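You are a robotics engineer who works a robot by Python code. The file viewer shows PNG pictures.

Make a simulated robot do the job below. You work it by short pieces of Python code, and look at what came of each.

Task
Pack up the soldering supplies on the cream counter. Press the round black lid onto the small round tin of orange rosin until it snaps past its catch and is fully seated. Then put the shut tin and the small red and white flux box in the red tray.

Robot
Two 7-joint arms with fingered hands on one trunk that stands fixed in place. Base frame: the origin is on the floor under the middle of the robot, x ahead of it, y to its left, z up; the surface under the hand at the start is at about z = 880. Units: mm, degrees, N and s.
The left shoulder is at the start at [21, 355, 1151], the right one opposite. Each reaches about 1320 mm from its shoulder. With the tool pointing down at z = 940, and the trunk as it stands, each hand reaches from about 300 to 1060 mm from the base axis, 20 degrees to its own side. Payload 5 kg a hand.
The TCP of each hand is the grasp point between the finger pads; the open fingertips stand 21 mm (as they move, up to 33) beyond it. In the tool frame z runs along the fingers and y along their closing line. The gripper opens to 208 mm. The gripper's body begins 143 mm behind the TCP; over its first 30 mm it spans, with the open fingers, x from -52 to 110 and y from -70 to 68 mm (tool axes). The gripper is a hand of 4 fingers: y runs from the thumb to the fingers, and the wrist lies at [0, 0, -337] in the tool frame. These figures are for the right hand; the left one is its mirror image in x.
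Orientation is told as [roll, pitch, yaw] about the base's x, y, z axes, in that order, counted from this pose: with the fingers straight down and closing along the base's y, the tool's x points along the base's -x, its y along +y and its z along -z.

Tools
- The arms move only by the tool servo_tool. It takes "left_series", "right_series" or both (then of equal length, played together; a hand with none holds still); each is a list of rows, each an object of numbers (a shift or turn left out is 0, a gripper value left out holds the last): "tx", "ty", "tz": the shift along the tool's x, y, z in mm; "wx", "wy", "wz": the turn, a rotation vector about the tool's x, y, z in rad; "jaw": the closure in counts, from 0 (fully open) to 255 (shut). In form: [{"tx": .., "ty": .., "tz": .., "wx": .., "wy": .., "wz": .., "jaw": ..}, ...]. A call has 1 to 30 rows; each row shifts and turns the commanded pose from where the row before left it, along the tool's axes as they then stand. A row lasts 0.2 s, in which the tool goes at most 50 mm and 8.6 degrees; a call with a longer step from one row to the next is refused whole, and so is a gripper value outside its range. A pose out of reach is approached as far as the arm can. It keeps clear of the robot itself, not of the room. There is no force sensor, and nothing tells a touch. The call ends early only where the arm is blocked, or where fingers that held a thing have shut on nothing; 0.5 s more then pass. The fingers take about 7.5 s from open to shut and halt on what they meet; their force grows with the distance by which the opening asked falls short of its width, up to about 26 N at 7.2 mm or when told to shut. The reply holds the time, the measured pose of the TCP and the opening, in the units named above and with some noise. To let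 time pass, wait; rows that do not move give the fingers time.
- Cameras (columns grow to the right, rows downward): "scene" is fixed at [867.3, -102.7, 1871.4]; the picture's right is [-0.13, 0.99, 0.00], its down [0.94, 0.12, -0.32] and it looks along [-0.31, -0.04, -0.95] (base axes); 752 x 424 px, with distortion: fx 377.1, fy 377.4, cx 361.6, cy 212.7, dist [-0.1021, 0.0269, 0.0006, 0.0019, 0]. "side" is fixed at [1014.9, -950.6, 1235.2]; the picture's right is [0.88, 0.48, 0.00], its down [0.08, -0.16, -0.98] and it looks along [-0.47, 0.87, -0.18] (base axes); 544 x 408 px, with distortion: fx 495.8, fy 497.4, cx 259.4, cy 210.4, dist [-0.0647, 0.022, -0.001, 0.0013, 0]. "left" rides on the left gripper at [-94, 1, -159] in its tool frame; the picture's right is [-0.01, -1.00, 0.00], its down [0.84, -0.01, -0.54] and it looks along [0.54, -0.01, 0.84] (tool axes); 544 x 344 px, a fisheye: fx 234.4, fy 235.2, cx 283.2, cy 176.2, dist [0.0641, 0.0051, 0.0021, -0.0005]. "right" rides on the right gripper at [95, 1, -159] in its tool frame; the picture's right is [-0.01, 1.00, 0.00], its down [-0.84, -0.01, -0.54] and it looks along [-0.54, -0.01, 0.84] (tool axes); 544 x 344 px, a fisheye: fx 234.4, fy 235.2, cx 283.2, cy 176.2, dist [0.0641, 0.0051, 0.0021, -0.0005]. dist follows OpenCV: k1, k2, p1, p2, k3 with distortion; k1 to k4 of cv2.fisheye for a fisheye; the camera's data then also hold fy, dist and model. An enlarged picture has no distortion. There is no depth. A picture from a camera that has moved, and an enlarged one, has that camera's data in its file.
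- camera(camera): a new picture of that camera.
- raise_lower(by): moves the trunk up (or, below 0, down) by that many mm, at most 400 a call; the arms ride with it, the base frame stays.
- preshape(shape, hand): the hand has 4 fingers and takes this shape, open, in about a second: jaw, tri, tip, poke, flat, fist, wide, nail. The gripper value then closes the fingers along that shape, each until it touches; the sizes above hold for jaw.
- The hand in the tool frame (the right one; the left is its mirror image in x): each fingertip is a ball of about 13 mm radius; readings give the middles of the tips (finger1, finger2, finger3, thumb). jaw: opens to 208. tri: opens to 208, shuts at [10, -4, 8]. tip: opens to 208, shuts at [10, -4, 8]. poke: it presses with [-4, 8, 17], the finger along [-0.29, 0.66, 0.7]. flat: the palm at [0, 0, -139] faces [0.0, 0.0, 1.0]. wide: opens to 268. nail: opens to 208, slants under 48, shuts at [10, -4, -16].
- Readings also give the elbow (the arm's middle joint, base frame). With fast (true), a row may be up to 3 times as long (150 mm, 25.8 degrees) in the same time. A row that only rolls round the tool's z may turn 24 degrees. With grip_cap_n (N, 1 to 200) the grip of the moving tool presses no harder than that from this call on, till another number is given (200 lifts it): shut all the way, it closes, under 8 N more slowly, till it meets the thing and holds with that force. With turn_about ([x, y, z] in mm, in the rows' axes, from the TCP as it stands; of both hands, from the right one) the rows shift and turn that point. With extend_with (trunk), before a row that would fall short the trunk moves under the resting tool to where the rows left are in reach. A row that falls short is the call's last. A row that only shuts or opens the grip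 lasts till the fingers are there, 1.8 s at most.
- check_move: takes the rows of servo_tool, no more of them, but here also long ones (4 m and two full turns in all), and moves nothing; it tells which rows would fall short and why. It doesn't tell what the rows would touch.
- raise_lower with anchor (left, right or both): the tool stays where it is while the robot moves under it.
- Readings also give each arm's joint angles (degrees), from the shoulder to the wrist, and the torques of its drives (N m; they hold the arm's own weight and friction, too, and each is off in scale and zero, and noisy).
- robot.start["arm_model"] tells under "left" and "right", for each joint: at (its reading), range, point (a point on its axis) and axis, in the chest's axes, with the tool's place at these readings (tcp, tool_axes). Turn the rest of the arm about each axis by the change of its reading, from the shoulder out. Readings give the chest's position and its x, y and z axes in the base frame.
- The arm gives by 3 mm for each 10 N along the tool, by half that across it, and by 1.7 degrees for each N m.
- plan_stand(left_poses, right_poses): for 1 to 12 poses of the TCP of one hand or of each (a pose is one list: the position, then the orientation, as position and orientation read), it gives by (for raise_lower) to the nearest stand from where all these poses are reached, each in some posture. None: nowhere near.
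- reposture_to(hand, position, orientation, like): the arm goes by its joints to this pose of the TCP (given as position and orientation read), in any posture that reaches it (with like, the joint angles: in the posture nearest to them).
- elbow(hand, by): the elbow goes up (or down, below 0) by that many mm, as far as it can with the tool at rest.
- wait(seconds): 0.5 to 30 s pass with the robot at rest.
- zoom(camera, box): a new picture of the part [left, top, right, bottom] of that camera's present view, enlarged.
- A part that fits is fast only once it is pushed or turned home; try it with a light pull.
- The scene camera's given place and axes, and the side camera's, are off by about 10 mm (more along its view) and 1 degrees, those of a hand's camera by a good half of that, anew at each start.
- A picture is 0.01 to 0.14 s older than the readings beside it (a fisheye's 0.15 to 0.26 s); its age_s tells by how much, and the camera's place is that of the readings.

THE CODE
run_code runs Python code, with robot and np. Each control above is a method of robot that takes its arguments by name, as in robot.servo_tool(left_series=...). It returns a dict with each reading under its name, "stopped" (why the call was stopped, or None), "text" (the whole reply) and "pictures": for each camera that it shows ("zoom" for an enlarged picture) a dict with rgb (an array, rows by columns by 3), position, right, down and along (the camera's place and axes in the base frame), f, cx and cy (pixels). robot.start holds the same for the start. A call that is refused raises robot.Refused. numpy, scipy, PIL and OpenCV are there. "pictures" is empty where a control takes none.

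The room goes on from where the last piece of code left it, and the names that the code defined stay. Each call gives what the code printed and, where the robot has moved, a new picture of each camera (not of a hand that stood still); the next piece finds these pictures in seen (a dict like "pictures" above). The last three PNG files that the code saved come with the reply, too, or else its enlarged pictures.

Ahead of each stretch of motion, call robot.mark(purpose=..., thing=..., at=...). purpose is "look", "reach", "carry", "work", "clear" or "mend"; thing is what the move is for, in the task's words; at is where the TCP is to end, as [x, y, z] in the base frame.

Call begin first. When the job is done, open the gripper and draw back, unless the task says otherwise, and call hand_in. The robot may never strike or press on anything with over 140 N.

Request:
begin()

```text
The code runs in /workdir/runs/start0.
time_s: 0.0
left_position: [670.5, 82.5, 1216.4]
left_orientation: [-0.1, 0.1, -12.9]
left_finger_gap: 207.9
left_shape: jaw
left_fingertips: [[-29.1, 116.9, 8.3], [28.6, 117.0, 8.2], [29.5, -117.1, 7.7], [-28.2, -116.9, 8.5]]
left_joint angles: [111.6, 15.9, -73.7, 77.5, -72.9, 115.2, -34.4]
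left_joint torques: [60.81, -4.91, 26.67, -6.8, -1.21, 0.46, 0.09]
left_elbow: [483.7, 461.5, 1342.4]
right_position: [487.5, -298.8, 1195.6]
right_orientation: [0.0, 0.1, -12.9]
right_finger_gap: 207.9
right_shape: jaw
right_fingertips: [[28.7, 116.1, 9.0], [-29.7, 115.9, 9.3], [-28.8, -116.4, 9.0], [30.0, -116.9, 8.3]]
right_joint angles: [-11.8, 146.7, 39.0, 112.8, -33.7, 81.2, 147.8]
right_joint torques: [27.67, 9.19, 13.82, -21.0, -0.38, 0.09, -0.11]
right_elbow: [140.1, -614.3, 1573.7]
trunk travel left (down, up): [-528.0, 93.0]
chest position: [1.1, -0.8, 1150.5]
chest axes: [[1.0, 0.0, -0.0026], [0.0, 1.0, 0.0], [0.0026, 0.0, 1.0]]
at 0 s; pictures: scene, right, left, side
```

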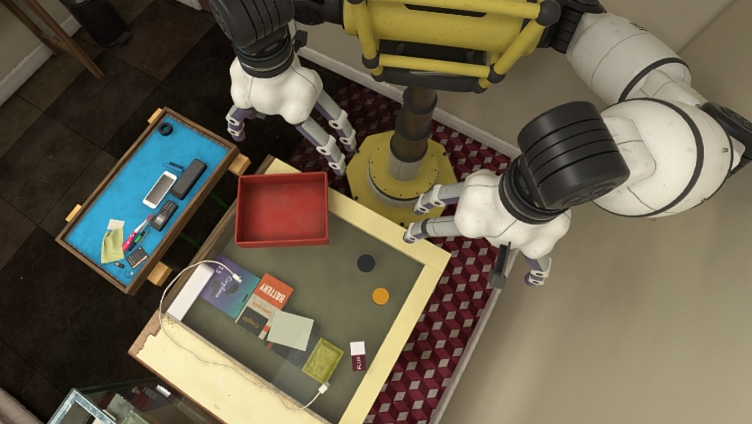

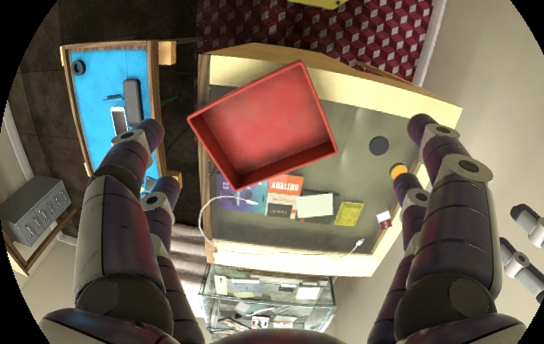

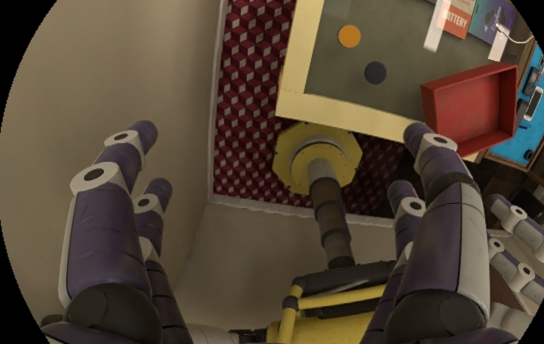

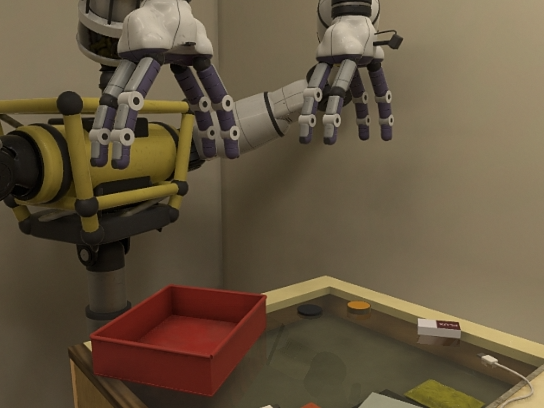

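```python
import pickle, json
from PIL import Image
print(robot.start.keys())
print(json.dumps(robot.start["arm_model"], default=lambda o: np.array(o).tolist()))
for k,p in robot.start["pictures"].items():
    print(k, {a:(b if a!='rgb' else b.shape) for a,b in p.items()})
z1=robot.zoom(camera="scene", box=[335,240,415,320])
z2=robot.zoom(camera="side", box=[285,275,385,345])
z3=robot.zoom(camera="scene", box=[320,320,400,400])
for z in (z1,z2,z3):
    print(z['text'], {a:(b if a!='rgb' else b.shape) for a,b in z['pictures']['zoom'].items()})
```

```text
dict_keys(['stopped', 'text', 'time_s', 'left_position', 'left_orientation', 'left_finger_gap', 'left_shape', 'left_fingertips', 'left_joint angles', 'left_joint torques', 'left_elbow', 'right_position', 'right_orientation', 'right_finger_gap', 'right_shape', 'right_fingertips', 'right_joint angles', 'right_joint torques', 'right_elbow', 'trunk travel left (down, up)', 'chest position', 'chest axes', 'pictures', 'arm_model'])
{"left": {"at": [111.6, 15.91, -73.69, 77.49, -72.92, 115.16, -34.41], "range": [[-66.0, 170.0], [-23.0, 147.0], [-147.0, 147.0], [2.0, 144.0], [-164.0, 164.0], [-115.0, 115.0], [-172.0, 172.0]], "point": [[20.0, 268.6, 0.0], [20.0, 355.3, 0.0], [156.7, 397.2, 54.1], [481.0, 460.7, 193.7], [562.2, 351.4, 267.8], [668.3, 82.1, 404.1], [668.4, 82.1, 349.1]], "axis": [[0.0, -1.0, 0.0], [-0.368, 0.0, 0.9298], [-0.8942, -0.2741, -0.3539], [0.4248, -0.2701, -0.8641], [-0.3317, 0.8417, -0.4261], [0.93, 0.3676, 0.0023], [-0.0026, 0.0001, 1.0]], "slides": [false, false, false, false, false, false, false], "tcp": [669.2, 82.1, 66.9], "tool_axes": [[-0.975, 0.2223, -0.0025], [0.2223, 0.975, 0.0004], [0.0026, -0.0001, -1.0]]}, "right": {"at": [-11.79, 146.68, 39.01, 112.79, -33.69, 81.15, 147.81], "range": [[-66.0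, 170.0], [-23.0, 147.0], [-147.0, 147.0], [2.0, 144.0], [-164.0, 164.0], [-115.0, 115.0], [-172.0, 172.0]], "point": [[20.0, -268.6, 0.0], [20.0, -355.3, 0.0], [46.1, -439.3, 125.0], [137.9, -615.7, 423.5], [261.2, -522.0, 431.4], [485.2, -298.8, 383.0], [485.4, -298.8, 328.0]], "axis": [[0.0, -1.0, 0.0], [-0.9789, 0.0, 0.2043], [0.1707, -0.5494, 0.818], [-0.529, 0.6493, 0.5465], [0.7003, 0.6977, -0.1511], [-0.706, 0.7082, -0.0022], [0.0035, 0.0004, -1.0]], "slides": [false, false, false, false, false, false, false], "tcp": [486.4, -298.7, 45.9], "tool_axes": [[-0.9748, 0.2231, -0.0034], [0.2231, 0.9748, 0.0012], [0.0035, 0.0004, -1.0]]}}
scene {'position': array([ 867.3, -102.7, 1871.4]), 'right': array([-0.1255,  0.9921,  0.    ]), 'down': array([ 0.9411,  0.119 , -0.3163]), 'along': array([-0.3138, -0.0397, -0.9486]), 'f': 377.1, 'cx': 361.6, 'cy': 212.7, 'fy': 377.4, 'dist': array([-0.1021,  0.0269,  0.0006,  0.0019,  0.    ]), 'model': 'radial', 'age_s': 0.084, 'rgb': (424, 752, 3)}
right {'position': array([ 394.9, -276.4, 1353.7]), 'right': array([0.2377, 0.9713, 0.0015]), 'down': array([ 0.8191, -0.2013,  0.5371]), 'along': array([ 0.522 , -0.1265, -0.8435]), 'f': 234.4, 'cx': 283.2, 'cy': 176.2, 'fy': 235.2, 'dist': array([ 0.0641,  0.0051,  0.0021, -0.0005]), 'model': 'fisheye', 'age_s': 0.2, 'rgb': (344, 544, 3)}
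left {'position': array([ 763.4,   61.2, 1373.9]), 'right': array([-2.089e-01, -9.779e-01,  7.000e-04]), 'down': array([-0.8244,  0.1765,  0.5378]), 'along': array([-0.526 ,  0.1117, -0.8431]), 'f': 234.4, 'cx': 283.2, 'cy': 176.2, 'fy': 235.2, 'dist': array([ 0.0641,  0.0051,  0.0021, -0.0005]), 'model': 'fisheye', 'age_s': 0.222, 'rgb': (344, 544, 3)}
side {'position': array([1014.9, -950.6, 1235.2]), 'right': array([0.8799, 0.4752, 0.    ]), 'down': array([ 0.0842, -0.1559, -0.9842]), 'along': array([-0.4677,  0.866 , -0.1772]), 'f': 495.8, 'cx': 259.4, 'cy': 210.4, 'fy': 497.4, 'dist': array([-0.0647,  0.022 , -0.001 ,  0.0013,  0.    ]), 'model': 'radial', 'age_s': 0.094, 'rgb': (408, 544, 3)}
5.20 times; it has an f, cx and cy of its own {'position': array([ 867.3, -102.7, 1871.4]), 'right': array([-0.1255,  0.9921,  0.    ]), 'down': array([ 0.9411,  0.119 , -0.3163]), 'along': array([-0.3138, -0.0397, -0.9486]), 'f': 1961.0, 'cx': 305.8, 'cy': -142.2, 'age_s': 0.084, 'rgb': (421, 752, 3)}
5.39 times; it has an f, cx and cy of its own {'position': array([1014.9, -950.6, 1235.2]), 'right': array([0.8799, 0.4752, 0.    ]), 'down': array([ 0.0842, -0.1559, -0.9842]), 'along': array([-0.4677,  0.866 , -0.1772]), 'f': 2671.1, 'cx': -137.9, 'cy': -333.7, 'age_s': 0.094, 'rgb': (410, 544, 3)}
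5.01 times; it has an f, cx and cy of its own {'position': array([ 867.3, -102.7, 1871.4]), 'right': array([-0.1255,  0.9921,  0.    ]), 'down': array([ 0.9411,  0.119 , -0.3163]), 'along': array([-0.3138, -0.0397, -0.9486]), 'f': 1888.2, 'cx': 385.3, 'cy': -541.0, 'age_s': 0.084, 'rgb': (421, 752, 3)}
at 0 s; pictures: 002_zoom.png, 003_zoom.png, 004_zoom.png
```

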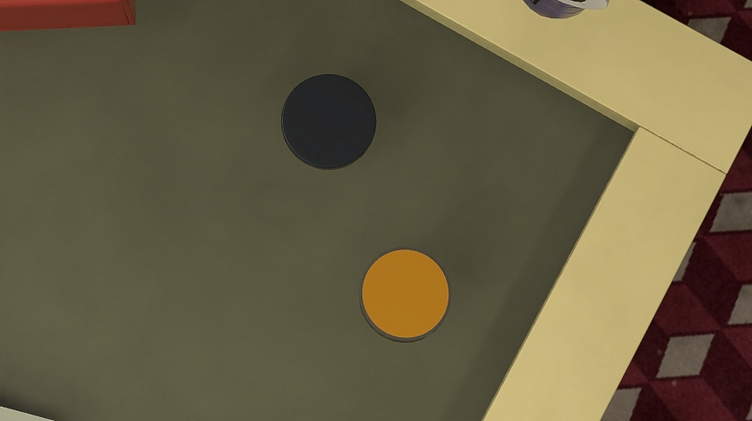

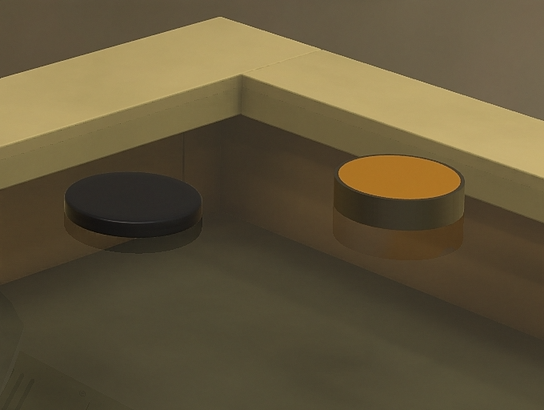

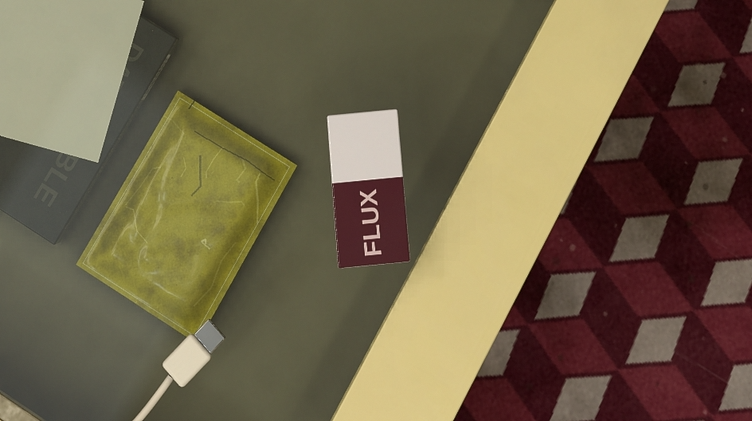

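```python
import cv2
from scipy.spatial.transform import Rotation as Rot
from scipy.optimize import least_squares
Z={}
Z['s_lt']=z1['pictures']['zoom']; Z['d_lt']=z2['pictures']['zoom']; Z['s_box']=z3['pictures']['zoom']
def ray(p,u,v):
    fx=p['f']; fy=p.get('fy',fx)
    if 'dist' in p and p['dist'] is not None:
        K=np.array([[fx,0,p['cx']],[0,fy,p['cy']],[0,0,1.]])
        pt=np.array([[[u,v]]],float)
        if p.get('model')=='fisheye': x,y=cv2.fisheye.undistortPoints(pt,K,np.array(p['dist'],float))[0,0]
        else: x,y=cv2.undistortPoints(pt,K,np.array(p['dist'],float))[0,0]
    else:
        x=(u-p['cx'])/fx; y=(v-p['cy'])/fy
    d=x*np.array(p['right'])+y*np.array(p['down'])+np.array(p['along'])
    return np.array(p['position'],float), d/np.linalg.norm(d)
def onz(p,u,v,z):
    o,d=ray(p,u,v); return o+d*(z-o[2])/d[2]
def proj(p,P):
    P=np.atleast_2d(P)-np.array(p['position'])
    c=np.stack([P@np.array(p['right']),P@np.array(p['down']),P@np.array(p['along'])],1)
    fx=p['f']; fy=p.get('fy',fx)
    K=np.array([[fx,0,p['cx']],[0,fy,p['cy']],[0,0,1.]])
    if 'dist' in p and p['dist'] is not None:
        if p.get('model')=='fisheye':
            return cv2.fisheye.projectPoints(c[None],np.zeros(3),np.zeros(3),K,np.array(p['dist'],float))[0][0]
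        return cv2.projectPoints(c,np.zeros(3),np.zeros(3),K,np.array(p['dist'],float))[0][:,0]
    return np.stack([fx*c[:,0]/c[:,2]+p['cx'],fy*c[:,1]/c[:,2]+p['cy']],1)
def tri(*obs):
    A=np.zeros((3,3));b=np.zeros(3); rs=[]
    for p,u,v in obs:
        o,d=ray(p,u,v); M=np.eye(3)-np.outer(d,d); A+=M; b+=M@o; rs.append((o,M))
    X=np.linalg.solve(A,b)
    return X,[round(float(np.linalg.norm(M@(X-o))),1) for o,M in rs]
def zoom(cam,box):
    return robot.zoom(camera=cam,box=box)['pictures']['zoom']
Z['l_lt']=zoom('left',[315,18,410,90])
Z['r_lt']=zoom('right',[345,128,435,186])
Z['d_box']=zoom('side',[395,295,486,363])
np.set_printoptions(precision=1,suppress=True)
print(tri((Z['s_lt'],328.5,121),(Z['d_lt'],133,197)))
print(tri((Z['s_lt'],405.5,293),(Z['d_lt'],399.5,176.5)))
print(tri((Z['s_lt'],638,127),(Z['d_lt'],242,74)))
```

```text
(array([ 676. , -115.8,  882.7]), [2.9, 2.9])
(array([757.4, -67.5, 889.1]), [2.6, 2.6])
(array([658.4,  41.4, 878. ]), [2.8, 2.8])
at 0 s; pictures: 005_zoom.png, 006_zoom.png, 007_zoom.png
```

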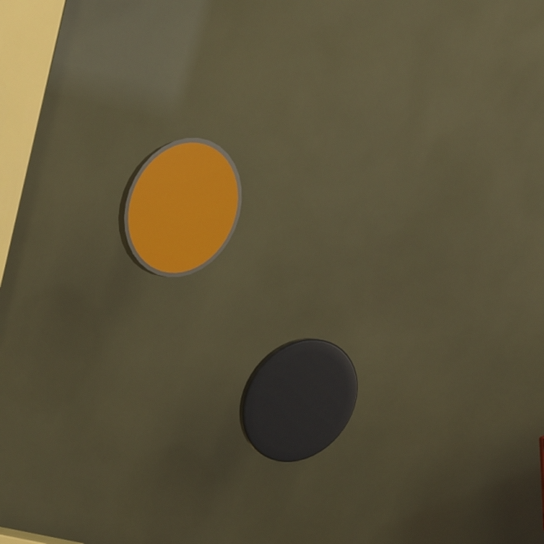

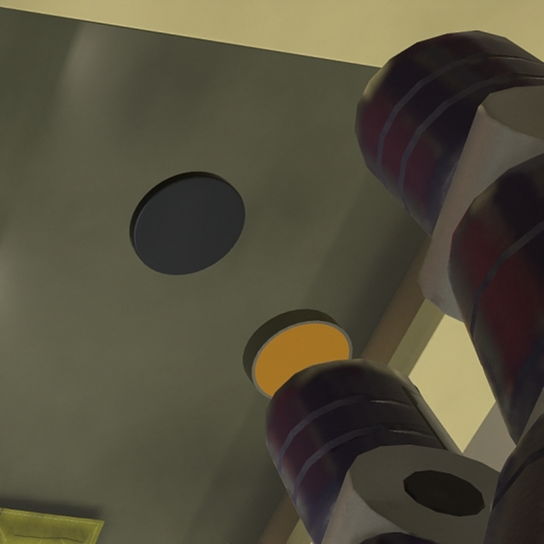

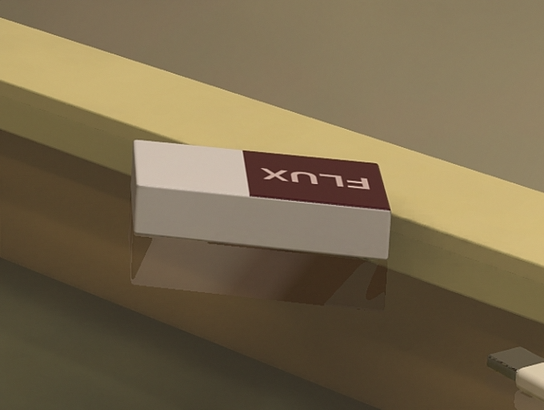

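```python
print('lid',tri((Z['s_lt'],328.5,121),(Z['d_lt'],133,197),(Z['l_lt'],301,401),(Z['r_lt'],189,226)))
print('lid hands',tri((Z['l_lt'],301,401),(Z['r_lt'],189,226)))
print('tin',tri((Z['s_lt'],405.5,293),(Z['d_lt'],399.5,176.5),(Z['l_lt'],183,207.5),(Z['r_lt'],302,363)))
print('tin hands',tri((Z['l_lt'],183,207.5),(Z['r_lt'],302,363)))
bs=[(327.5,115.5),(397,109.5),(410,260.5),(339,267)]
bd=[(137,185),(134,140),(378,163),(390,209.5)]
B=[]
for a,b in zip(bs,bd):
    X,e=tri((Z['s_box'],*a),(Z['d_box'],*b)); B.append(X); print(X,e)
B=np.array(B); print(B.mean(0),[np.linalg.norm(B[i]-B[(i+1)%4]) for i in range(4)])
def depth(p,P): return (np.array(P)-p['position'])@p['along']
print('lid d', 95*depth(Z['s_lt'],[676,-116,883])/Z['s_lt']['f'], 137*depth(Z['d_lt'],[676,-116,883])/Z['d_lt']['f'])
print('tin d', 90*depth(Z['s_lt'],[757,-67,889])/Z['s_lt']['f'], 131*depth(Z['d_lt'],[757,-67,889])/Z['d_lt']['f'])
Z['s_tray']=zoom('scene',[220,160,350,260])
Z['d_tray']=zoom('side',[80,270,280,408])
Z['r_tray']=zoom('right',[180,50,345,200])
```

```text
lid (array([ 669.8, -113.8,  880. ]), [8.4, 2.7, 6.0, 8.1])
lid hands (array([ 663.6, -114.5,  883. ]), [4.5, 4.5])
tin (array([752. , -64.9, 885.9]), [7.7, 2.6, 5.4, 7.8])
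tin hands (array([746. , -65.2, 888.8]), [4.4, 4.4])
[ 880.7 -129.6  894.2] [2.6, 2.6]
[873.5 -96.3 894.4] [2.7, 2.7]
[940.6 -81.6 895.2] [2.5, 2.5]
[ 947.6 -114.8  895. ] [2.6, 2.6]
[ 910.6 -105.6  894.7] [np.float64(34.0974792300875), np.float64(68.61118792507915), np.float64(33.98565149338878), np.float64(68.57954384532891)]
lid d 48.35525142784294 48.400937774699564
tin d 44.293194339622644 46.45220814271274
at 0 s; pictures: 008_zoom.png, 009_zoom.png, 010_zoom.png
```

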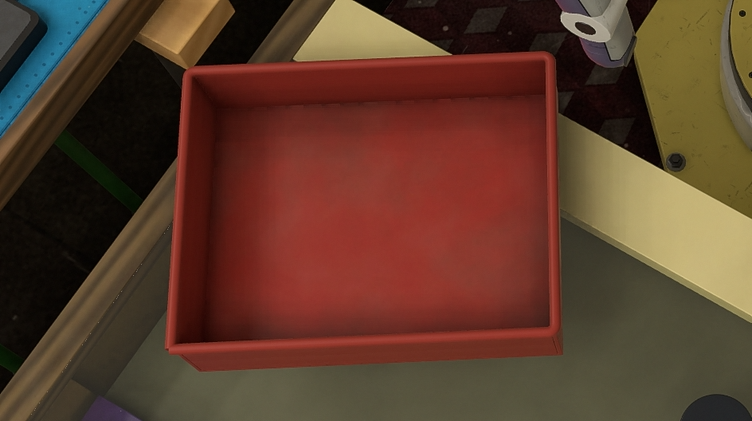

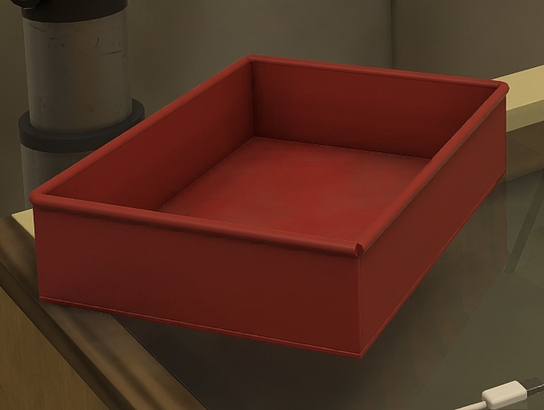

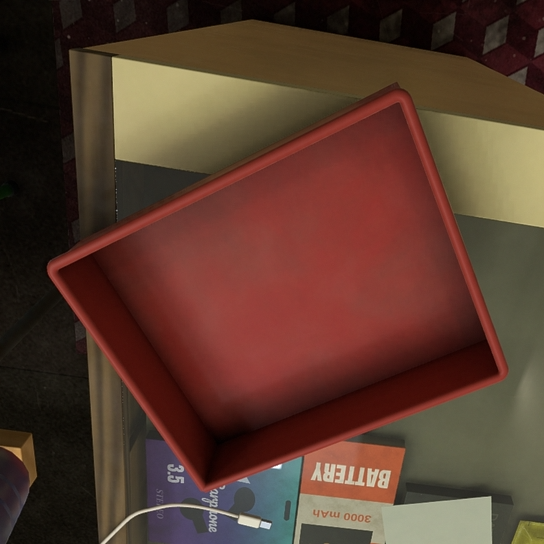

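```python
Z['d_lid']=zoom('side',[290,296,330,326])
Z['d_tin']=zoom('side',[339,292,379,322])
Z['r_box']=zoom('right',[350,195,420,245])
```

```text
at 0 s; pictures: 011_zoom.png, 012_zoom.png, 013_zoom.png
```

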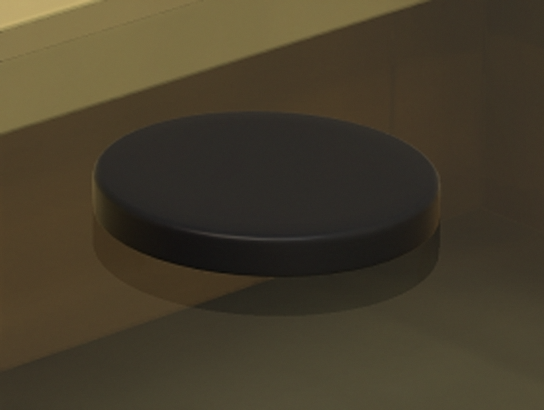

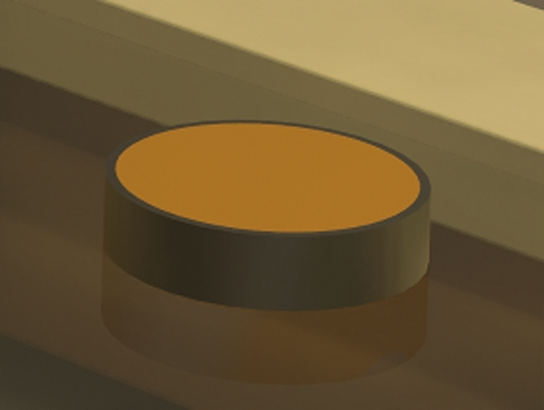

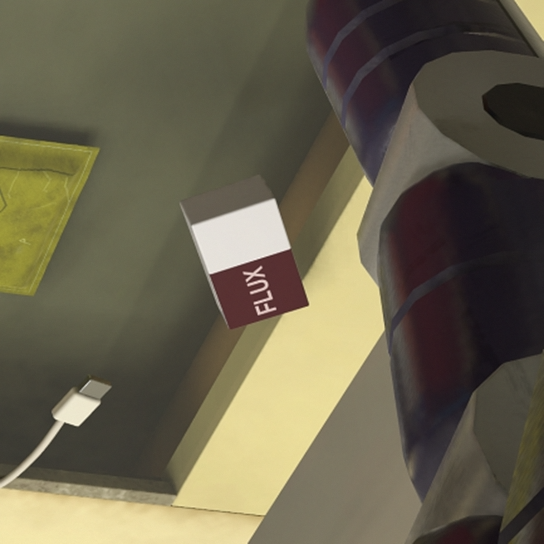

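```python
Z['d_lh']=zoom('side',[285,60,405,150])
Z['d_rh']=zoom('side',[80,70,250,180])
Z['s_lh']=zoom('scene',[392,175,482,255])
```

```text
at 0 s; pictures: 014_zoom.png, 015_zoom.png, 016_zoom.png
```

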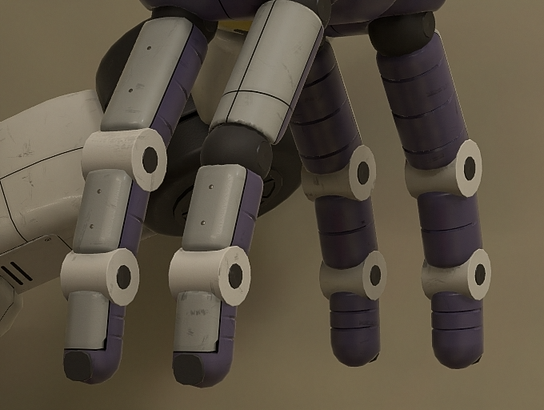

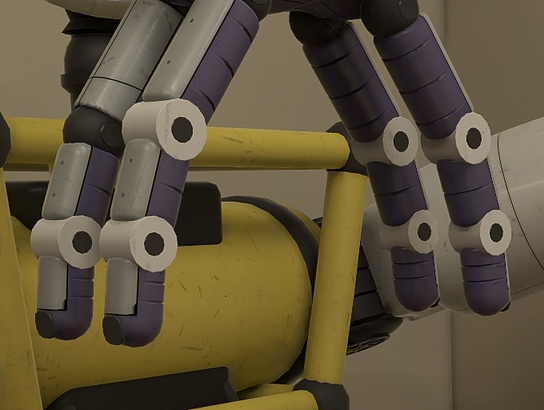

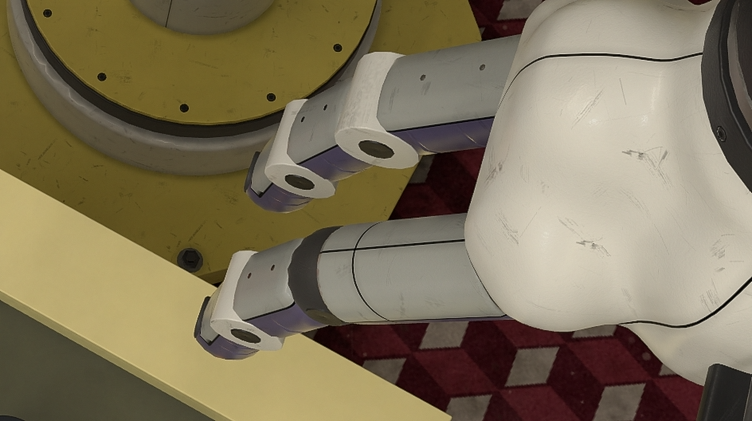

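```python
Z['s_rh']=zoom('scene',[215,90,370,185])
Z['l_tray']=zoom('left',[405,50,530,165])
Z['l_corner']=zoom('left',[265,10,400,135])
```

```text
at 0 s; pictures: 017_zoom.png, 018_zoom.png, 019_zoom.png
```

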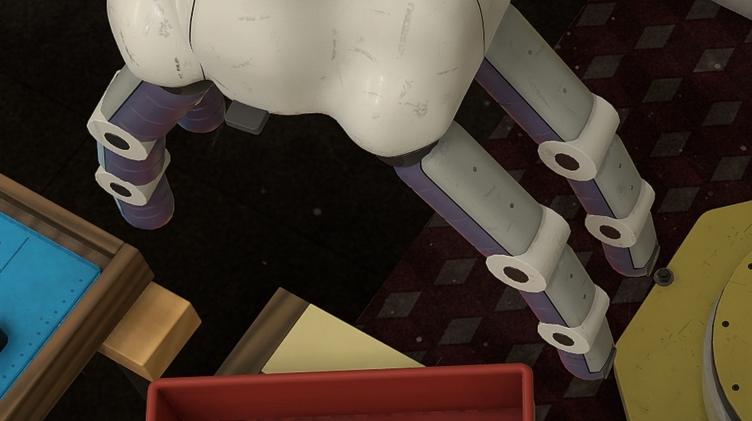

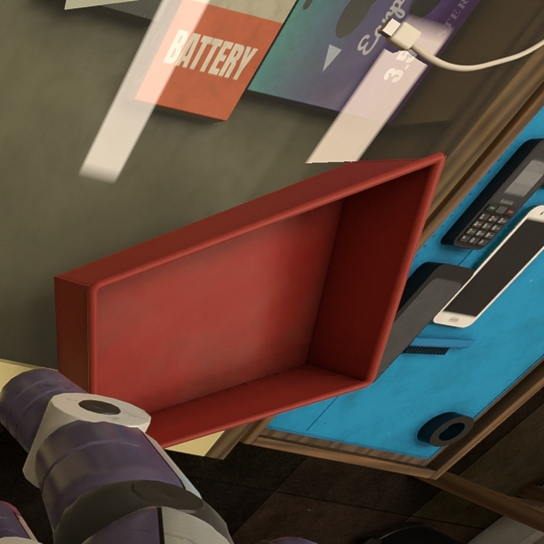

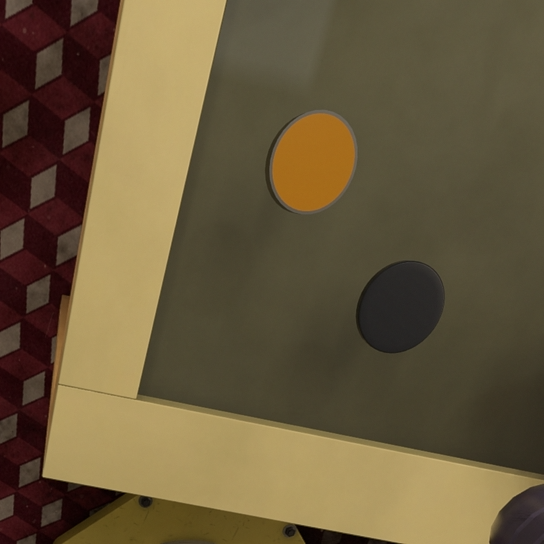

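```python
R0=np.diag([-1.,1,-1])
def Rof(o): return Rot.from_euler('xyz',o,degrees=True).as_matrix()@R0
def Oof(R): return Rot.from_matrix(R@R0.T).as_euler('xyz',degrees=True)
def tipsW(r,h):
    return np.array(r[h+'_position'])+np.array(r[h+'_fingertips'])@Rof(r[h+'_orientation']).T
st=robot.start
TL=tipsW(st,'left'); TR=tipsW(st,'right')
print(TL,TR)
for k,T in (('d_lh',TL),('d_rh',TR),('s_lh',TL),('s_rh',TR)):
    print(k,proj(Z[k],T),[round(13*Z[k]['f']/depth(Z[k],t),1) for t in T])
def crop(p,box,s,name):
    im=Image.fromarray(p['rgb']).crop(box); im=im.resize((im.width*s,im.height*s),Image.BICUBIC); im.save(name)
crop(Z['d_lh'],(40,290,500,400),2,'a.png')
crop(Z['d_rh'],(20,260,530,360),2,'b.png')
```

```text
[[ 724.9  189.9 1207.8]
 [ 668.7  202.9 1208. ]
 [ 615.6  -25.1 1209. ]
 [ 671.9  -37.8 1208.1]] [[ 485.4 -179.2 1186.7]
 [ 542.3 -192.5 1186.2]
 [ 489.6 -418.7 1186.5]
 [ 432.1 -406.  1187.4]]
d_lh [[450.6 333.4]
 [349.8 331.3]
 [ 83.2 338.3]
 [192.2 342.8]] [np.float64(25.6), np.float64(24.8), np.float64(29.1), np.float64(30.3)]
d_rh [[405.5 277.8]
 [475.5 282.1]
 [115.6 302.5]
 [ 46.1 295.4]] [np.float64(22.0), np.float64(22.9), np.float64(28.4), np.float64(27.0)]
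s_lh [[894.3 526.8]
 [929.1 369.9]
 [283.  147.7]
 [234.  294.4]] [np.float64(38.6), np.float64(37.6), np.float64(36.3), np.float64(37.1)]
s_rh [[621.8 222.1]
 [577.3 326. ]
 [131.3 174.8]
 [182.8  75.8]] [np.float64(27.1), np.float64(27.7), np.float64(26.8), np.float64(26.3)]
at 0 s; pictures: a.png, b.png
```

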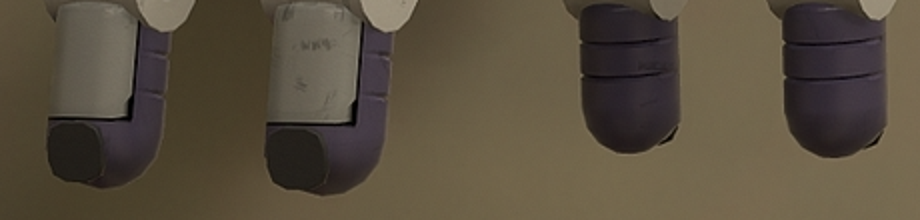

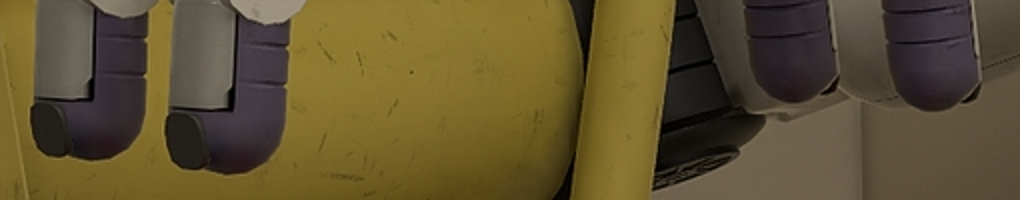

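```python
CAM={'s':0,'d':1,'l':2,'r':3}
def corr(p,c):
    q=dict(p); A=np.stack([p['right'],p['down'],p['along']],1)
    U,_,Vt=np.linalg.svd(A); A=U@Vt
    q['position']=np.array(p['position'])+A@c[:3]
    A2=A@Rot.from_rotvec(np.radians(c[3:6])).as_matrix()
    q['right'],q['down'],q['along']=A2.T
    return q
known=[('d_lh',TL[0],457.6,343.4),('d_lh',TL[1],355.8,342.2),('d_lh',TL[2],91,355),('d_lh',TL[3],202,358),
('d_rh',TR[0],417,290),('d_rh',TR[1],487,292.6),('d_rh',TR[2],133.6,318.6),('d_rh',TR[3],65,313),
('s_lh',TL[2],283,177),('s_lh',TL[3],234,323),('s_rh',TR[0],631,250),('s_rh',TR[1],586,352.5),('s_rh',TR[2],147,203),('s_rh',TR[3],200,107)]
pts={
'lid':[('s_lt',328.5,120),('d_lid',267,176),('l_lt',301,401),('r_lt',189,226)],
'tin':[('s_lt',405.5,293),('d_tin',268,178),('l_lt',183,207.5),('r_lt',302,363)],
'fc_in':[('s_lt',638,127),('d_lt',242,74),('l_corner',136,398)],
'fc_out':[('d_lt',220,16.5),('l_corner',43,476)],
'b0':[('s_box',327.5,115.5),('d_box',137,185),('r_box',191,225)],
'b1':[('s_box',397,109.5),('d_box',134,140),('r_box',274,198)],
'b2':[('s_box',410,260.5),('d_box',378,163),('r_box',309,305)],
'b3':[('s_box',339,267),('d_box',390,209.5),('r_box',230,329)],
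't0':[('s_tray',188,71),('d_tray',37,198),('r_tray',54,268),('l_tray',371,381)],
't1':[('s_tray',550,57),('d_tray',250,59),('r_tray',404,96)],
't2':[('s_tray',554,333),('d_tray',503,87),('r_tray',502,374),('l_tray',93,286)],
't3':[('s_tray',172,348),('d_tray',359,248),('r_tray',204,487),('l_tray',441,157)],
}
names=list(pts)
X0=np.array([tri(*[(Z[k],u,v) for k,u,v in pts[n]])[0] for n in names])
sig=np.array([[6,6,10,.7,.7,.7]]*2+[[3.5,3.5,6,.4,.4,.4]]*2)
def resid(x):
    C=x[:24].reshape(4,6); X=x[24:].reshape(-1,3); r=list((C/sig).ravel())
    def e(k,P,u,v,s):
        p=corr(Z[k],C[CAM[k[0]]]); d=depth(p,P)
        return list((proj(p,P)[0]-[u,v])*d/p['f']/s)
    for k,P,u,v in known: r+=e(k,P,u,v,1.0)
    for n,P in zip(names,X):
        for k,u,v in pts[n]: r+=e(k,P,u,v,1.0 if n[0]=='t' and n!='tin' else 0.6)
    return np.array(r)
sol=least_squares(resid,np.r_[np.zeros(24),X0.ravel()])
C=sol.x[:24].reshape(4,6); X=dict(zip(names,sol.x[24:].reshape(-1,3)))
np.set_printoptions(precision=2,suppress=True)
print(C); print(X); print(np.sqrt((sol.fun**2).mean()), np.abs(sol.fun).max())
cov=np.linalg.inv(sol.jac.T@sol.jac); print(np.sqrt(np.diag(cov))[24:30])
```

```text
[[ -3.18  -1.81 -13.28   0.7    0.07  -0.33]
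 [ -2.99  -2.7  -11.3    0.16  -0.21   0.44]
 [  2.05  -0.04  -0.88  -0.03  -0.26   0.06]
 [ -0.9    3.85  -5.68  -0.4   -0.62  -0.03]]
{'lid': array([ 666.27, -117.44,  884.73]), 'tin': array([748.88, -68.41, 890.49]), 'fc_in': array([647.89,  41.97, 879.97]), 'fc_out': array([612.09, 110.29, 880.37]), 'b0': array([ 874.09, -130.94,  894.45]), 'b1': array([866.74, -97.21, 894.62]), 'b2': array([934.55, -81.96, 894.57]), 'b3': array([ 941.83, -115.59,  894.43]), 't0': array([ 485.28, -493.8 ,  939.48]), 't1': array([ 442.75, -259.05,  939.29]), 't2': array([ 627.94, -226.17,  937.35]), 't3': array([ 669.94, -460.79,  938.57])}
0.5228512931386194 1.5488755225774442
[1.2  1.3  1.06 1.21 1.37 1.14]
at 0 s; pictures: none, as the robot has not moved
```

```python
def cz(k): return corr(Z[k],C[CAM[k[0]]])
print('plug',tri((cz('s_box'),208,336),(cz('r_box'),95,389),(cz('d_box'),515,358)))
print('packet corner',tri((cz('s_box'),297,166),(cz('r_box'),99,147)))
print('paper corner',tri((corr(st['pictures']['scene'],C[0]),313.5,320),(cz('r_tray'),491,497)))
S={'r':st}
def pose(h,r=None):
    r=r or S['r']; return np.array(r[h+'_position'],float),Rof(r[h+'_orientation'])
def rows_from(p,R,poses,jaws=None):
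    out=[]
    for i,(q,Q) in enumerate(poses):
        t=R.T@(q-p); w=Rot.from_matrix(R.T@Q).as_rotvec()
        row=dict(zip(('tx','ty','tz','wx','wy','wz'),map(float,np.r_[t,w])))
        if jaws is not None and jaws[i] is not None: row['jaw']=float(jaws[i])
        out.append(row); p,R=q,Q
    return out
def line(p,R,q,Q,n,ease=True):
    w=Rot.from_matrix(R.T@Q).as_rotvec(); o=[]
    for i in range(1,n+1):
        s=i/n
        if ease: s=0.5-0.5*np.cos(np.pi*s)
        o.append((p+(np.array(q)-p)*s,R@Rot.from_rotvec(w*s).as_matrix()))
    return o
p,R=pose('right'); RG=Rof([0,0,11])
for tgt in ([676,-111,960],[676,-111,900],[759,-62,905],[914,-100,902]):
    print(tgt,robot.check_move(right_series=rows_from(p,R,line(p,R,np.array(tgt,float),RG,12,False)))['text'])
p,R=pose('left')
for tgt in ([656,-111,900],[739,-62,905],[894,-100,902]):
    print('L',tgt,robot.check_move(left_series=rows_from(p,R,line(p,R,np.array(tgt,float),R,12,False)))['text'])
```

```text
plug (array([ 980.68, -173.89,  883.41]), [0.8, 0.6, 0.7])
packet corner (array([ 901.78, -145.54,  807.34]), [0.2, 0.2])
paper corner (array([ 829.29, -240.92,  816.31]), [0.5, 0.5])
[676, -111, 960] right hand would fall short: row 9, 10, 11, 12 (row 9: joint 1, 2 at its end (1 is at the shoulder); short by 21.0 mm and 1.0 degrees; another posture of the arm reaches the last pose; with extend_with the robot looks for a place from which the rows are in reach)
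right fingertips at the last pose, as now bent (base frame): [[626.0, -3.0, 951.0], [683.0, 8.0, 952.0], [727.0, -219.0, 952.0], [669.0, -231.0, 952.0]]
[676, -111, 900] right hand would fall short: row 9, 10, 11, 12 (row 9: joint 1, 2 at its end (1 is at the shoulder); short by 23.0 mm and 1.0 degrees; another posture of the arm reaches the last pose; with extend_with the robot looks for a place from which the rows are in reach)
right fingertips at the last pose, as now bent (base frame): [[626.0, -3.0, 891.0], [683.0, 9.0, 892.0], [727.0, -219.0, 892.0], [669.0, -231.0, 892.0]]
[759, -62, 905] right hand would fall short: row 7, 8, 9, 10, 11, 12 (row 7: joint 1, 2 at its end (1 is at the shoulder); short by 31.0 mm and 2.0 degrees; another posture of the arm reaches the last pose; with extend_with the robot looks for a place from which the rows are in reach)
right fingertips at the last pose, as now bent (base frame): [[709.0, 47.0, 896.0], [766.0, 58.0, 896.0], [810.0, -170.0, 897.0], [752.0, -182.0, 897.0]]
[914, -100, 902] right hand would fall short: row 6, 7, 8, 9, 10, 11, 12 (row 6: joint 1, 2 at its end (1 is at the shoulder); short by 23.0 mm and 1.0 degrees; another posture of the arm reaches the last pose; with extend_with the robot looks for a place from which the rows are in reach)
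right fingertips at the last pose, as now bent (base frame): [[864.0, 9.0, 894.0], [921.0, 20.0, 894.0], [965.0, -208.0, 894.0], [907.0, -220.0, 895.0]]
L [656, -111, 900] every row is in reach
left fingertips at the last pose, as now bent (base frame): [[711.0, -3.0, 891.0], [655.0, 10.0, 891.0], [603.0, -218.0, 891.0], [659.0, -231.0, 891.0]]
L [739, -62, 905] every row is in reach
left fingertips at the last pose, as now bent (base frame): [[794.0, 46.0, 896.0], [737.0, 59.0, 896.0], [685.0, -169.0, 896.0], [742.0, -182.0, 896.0]]
L [894, -100, 902] left hand would fall short: row 12 (row 12: the arm would meet the robot's body; short by 24.0 mm and 0.0 degrees; no clear posture reaches the last pose from here; it does with the tool turned by [-3.0, -15.0, 0.0] degrees about the base axes; with extend_with the robot looks for a place from which the rows are in reach)
left fingertips at the last pose, as now bent (base frame): [[949.0, 8.0, 893.0], [892.0, 21.0, 893.0], [840.0, -207.0, 893.0], [897.0, -220.0, 893.0]]
at 0 s; pictures: scene, side
```

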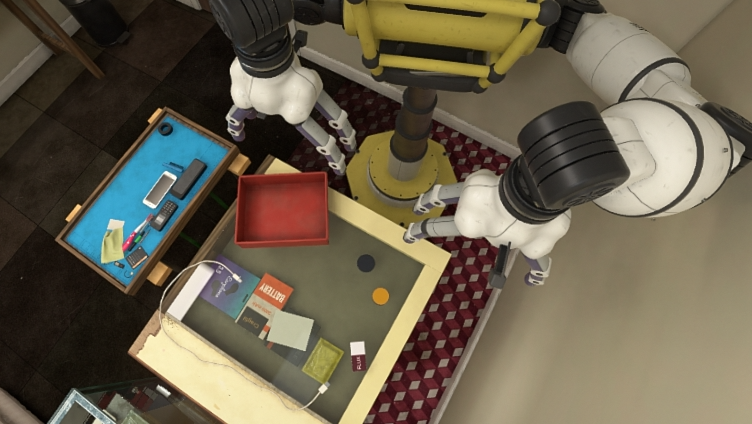

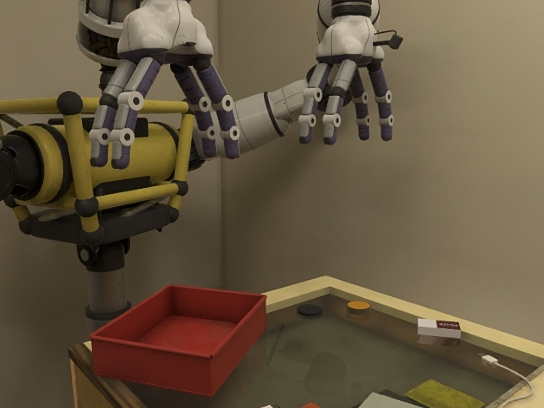

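```python
Lp=[[656,-111,900,0,0,0],[739,-62,905,0,0,0],[894,-100,902,0,0,12],[570,-320,905,0,0,10],[570,-320,1000,0,0,10]]
print(robot.plan_stand(left_poses=Lp)['text'])
print(robot.plan_stand(left_poses=Lp[:2]+Lp[3:])['text'])
print(robot.plan_stand(right_poses=[[914,-100,902,0,0,12],[759,-62,905,0,0,11],[556,-360,905,0,0,10],[556,-360,1000,0,0,10]])['text'])
p,R=pose('left')
ps=line(p,R,np.array([739,-62,905.]),RG,8,False)+line(np.array([739,-62,905.]),RG,np.array([570,-320,990.]),RG,8,False)
print(robot.check_move(left_series=rows_from(p,R,ps))['text'])
pr,Rr=pose('right')
psr=line(pr,Rr,np.array([450,-650,1195.]),Rr,16,False)
print(robot.check_move(left_series=rows_from(p,R,ps),right_series=rows_from(pr,Rr,psr))['text'])
AM=st['arm_model']
def fk(h,q,r=None):
    r=r or S['r']; m=AM[h]; Rm=np.eye(3); t=np.zeros(3); P=[];A=[]
    for i in range(7):
        a=np.array(m['axis'][i]); c=np.array(m['point'][i]); a=a/np.linalg.norm(a)
        P.append(Rm@c+t); A.append(Rm@a)
        Ri=Rot.from_rotvec(a*np.radians(q[i]-m['at'][i])).as_matrix()
        t=t+Rm@(c-Ri@c); Rm=Rm@Ri
    Ch=np.array(r['chest axes']).T; cp=np.array(r['chest position'])
    return Ch@(Rm@np.array(m['tcp'])+t)+cp, Ch@Rm@np.array(m['tool_axes']).T, np.array(P)@Ch.T+cp, np.array(A)@Ch.T
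def ik(h,p,R,q0,w=0.02):
    lo,hi=np.array(AM[h]['range']).T
    def f(q):
        a,b,_,_=fk(h,q); return np.r_[a-p,300*Rot.from_matrix(b.T@R).as_rotvec(),w*(q-q0)]
    s=least_squares(f,np.clip(q0,lo+1,hi-1),bounds=(lo,hi)); return s.x,np.linalg.norm(s.fun[:6])
rng=np.random.default_rng(0); lo,hi=np.array(AM['right']['range']).T
np.set_printoptions(precision=1,suppress=True)
for i in range(14):
    q,e=ik('right',np.array([914,-100,902.]),RG,rng.uniform(lo,hi))
    if e<2: print(q,fk('right',q)[2][3])
```

```text
by: None
by: None
by: 0.0
left hand would fall short: row 15, 16 (row 15: the arm would meet the robot's body; short by 25.0 mm and 0.0 degrees; no clear posture reaches the last pose from here; it does with the tool turned by [-12.0, 8.0, 0.0] degrees about the base axes; with extend_with the robot looks for a place from which the rows are in reach)
left fingertips at the last pose, as now bent (base frame): [[576.0, -200.0, 981.0], [519.0, -211.0, 981.0], [564.0, -440.0, 981.0], [621.0, -429.0, 981.0]]
left hand would fall short: row 15, 16 (row 15: the arm would meet the robot's body; short by 25.0 mm and 0.0 degrees; no clear posture reaches the last pose from here; it does with the tool turned by [-12.0, 8.0, 0.0] degrees about the base axes; with extend_with the robot looks for a place from which the rows are in reach)
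left fingertips at the last pose, as now bent (base frame): [[576.0, -200.0, 981.0], [519.0, -211.0, 981.0], [564.0, -440.0, 981.0], [621.0, -429.0, 981.0]]
right fingertips at the last pose, as now bent (base frame): [[447.0, -530.0, 1186.0], [504.0, -543.0, 1186.0], [452.0, -769.0, 1186.0], [394.0, -757.0, 1187.0]]
[ 114.7   -4.5 -147.    45.3  -29.    74.7  106.3] [ 494.8 -295.5 1332.2]
[  77.3   -4.1  -34.4   45.3 -143.6  115.   108.8] [ 522.  -299.  1067.6]
at 0 s; pictures: scene, side
```

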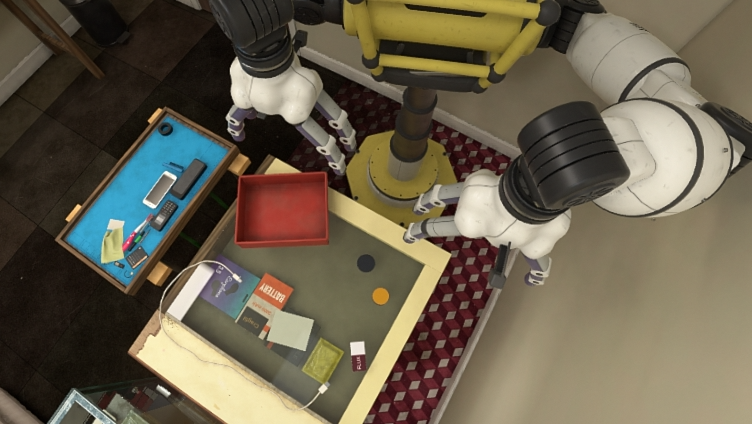

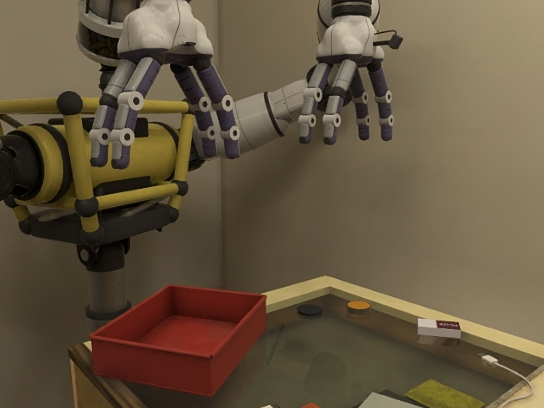

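```python
robot.mark(purpose="reach",thing="round black lid",at=[656,-113,900])
r=robot.preshape(shape="tri",hand="left"); S['r']=r; print(r['text'])
```

```text
time_s: 0.9
left_position: [670.6, 82.5, 1216.4]
left_orientation: [-0.1, 0.1, -12.9]
left_finger_gap: 207.9
left_shape: tri
left_fingertips: [[-29.1, 116.9, 8.3], [28.6, 117.0, 8.2], [29.5, -117.1, 7.7], [-28.2, -116.9, 8.5]]
left_joint angles: [111.6, 15.9, -73.7, 77.5, -72.9, 115.2, -34.4]
left_joint torques: [60.96, -5.55, 26.28, -7.39, -1.28, 0.45, 0.09]
left_elbow: [483.7, 461.5, 1342.4]
right_position: [487.5, -298.8, 1195.5]
right_orientation: [0.0, 0.1, -12.9]
right_finger_gap: 207.9
right_shape: jaw
right_fingertips: [[28.7, 116.1, 9.0], [-29.7, 115.9, 9.3], [-28.8, -116.4, 9.0], [30.0, -116.9, 8.3]]
right_joint angles: [-11.8, 146.7, 39.0, 112.8, -33.7, 81.2, 147.8]
right_joint torques: [26.92, 9.4, 13.42, -21.51, -0.39, 0.02, -0.15]
right_elbow: [140.1, -614.3, 1573.7]
trunk travel left (down, up): [-528.0, 93.0]
chest position: [1.2, -0.8, 1150.5]
chest axes: [[1.0, 0.0, -0.0026], [0.0, 1.0, 0.0], [0.0026, 0.0, 1.0]]
at 1 s; pictures: scene, side
```

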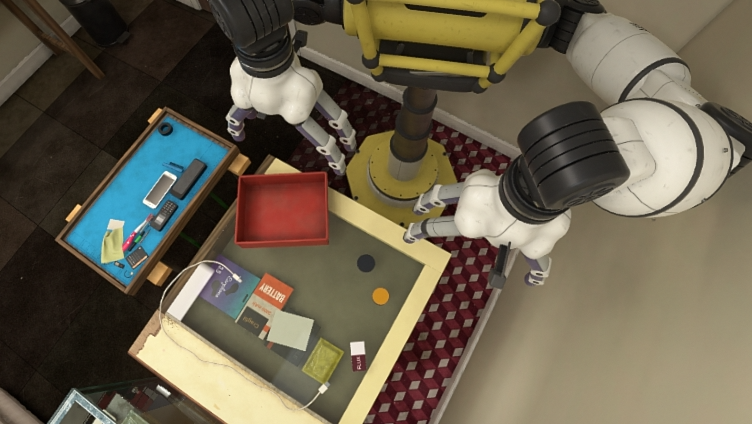

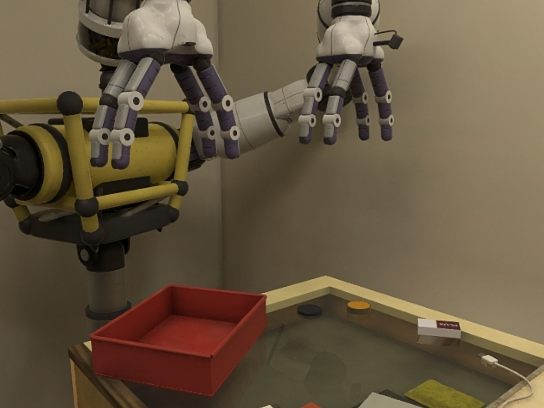

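```python
def show(r,h):
    print('t',r['time_s'],'stopped',r['stopped'])
    for k in ('position','orientation','finger_gap','fingertips','joint angles','joint torques'): print(' ',k,r[h+'_'+k])
    print('  chest',r['chest position'])
    extra=[l for l in r['text'].split('\n') if not l.startswith(('left_','right_','time_s','trunk','chest'))]
    if extra: print(extra)
CMD={'left':pose('left'),'right':pose('right')}
LOG=[]
def run(h,poses,jaws=None,**kw):
    p,R=CMD[h]
    r=robot.servo_tool(**{h+'_series':rows_from(p,R,poses,jaws)},**kw)
    CMD[h]=poses[-1]; S['r']=r; LOG.append((h,poses[-1],r)); show(r,h); return r
def go(h,q,Q=None,n=6,jaw=None,ease=True,**kw):
    p,R=CMD[h]; Q=R if Q is None else Q
    return run(h,line(p,R,np.array(q,float),Q,n,ease),[jaw]*n,**kw)
r=go('left',[657,-112,1000],Rof([0,0,-5]),24,jaw=165)
print(r['pictures'].keys())
```

```text
t 5.9 stopped None
  position [656.5, -111.6, 998.8]
  orientation [0.3, -0.3, -5.1]
  finger_gap 72.4
  fingertips [[-29.8, 49.3, 9.3], [29.2, 48.7, 9.1], [28.7, -49.0, 8.7], [-29.0, -50.0, 8.5]]
  joint angles [110.4, 1.6, -95.5, 77.6, -69.6, 89.9, -20.1]
  joint torques [63.12, 0.91, 28.77, -9.86, -1.44, 0.55, 0.16]
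  chest [1.0, -0.8, 1150.6]
["left joints allow a turn about the tool's z of: [150.0, -210.0]"]
dict_keys([])
at 6 s; pictures: scene, left, side
```

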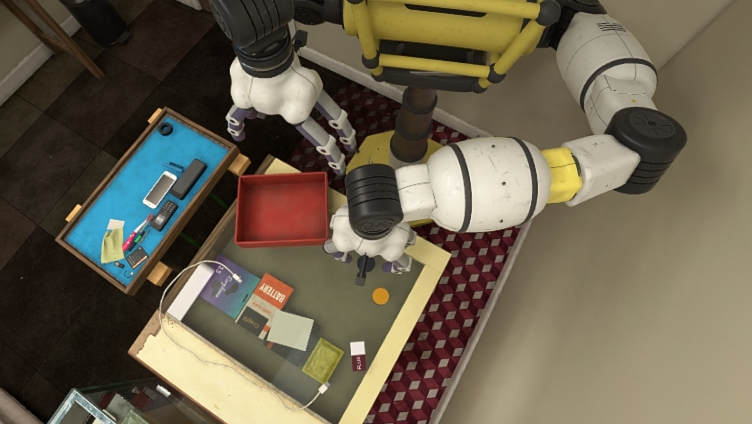

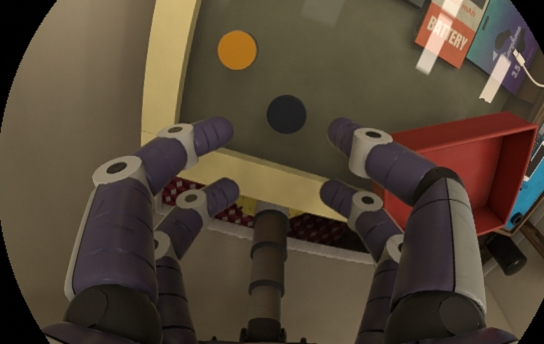

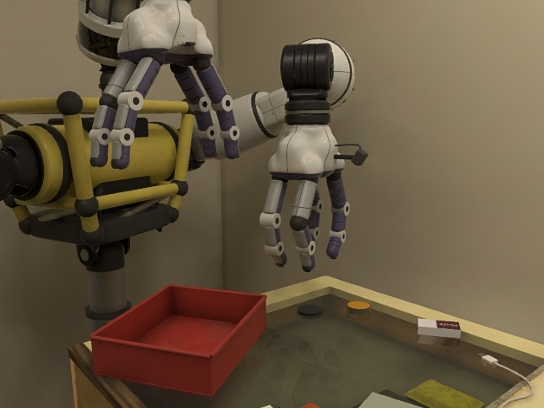

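```python
r1=S['r']
Z['l2_lid']=zoom('left',[252,80,322,150])
Z['l2_tin']=zoom('left',[202,15,272,85])
Z['d2_h']=zoom('side',[255,205,355,280])
print(proj(cz('d2_h'),tipsW(r1,'left')),[round(13*Z['d2_h']['f']/depth(cz('d2_h'),t),1) for t in tipsW(r1,'left')])
print(proj(cz('l2_lid'),X['lid']),proj(cz('l2_tin'),X['tin']))
```

```text
[[418.1 252.8]
 [273.2 232.1]
 [138.7 292.7]
 [286.2 316.8]] [np.float64(36.0), np.float64(34.8), np.float64(37.8), np.float64(39.2)]
[[265.5 283.8]] [[282.  293.9]]
at 6 s; pictures: 038_zoom.png, 039_zoom.png, 040_zoom.png
```

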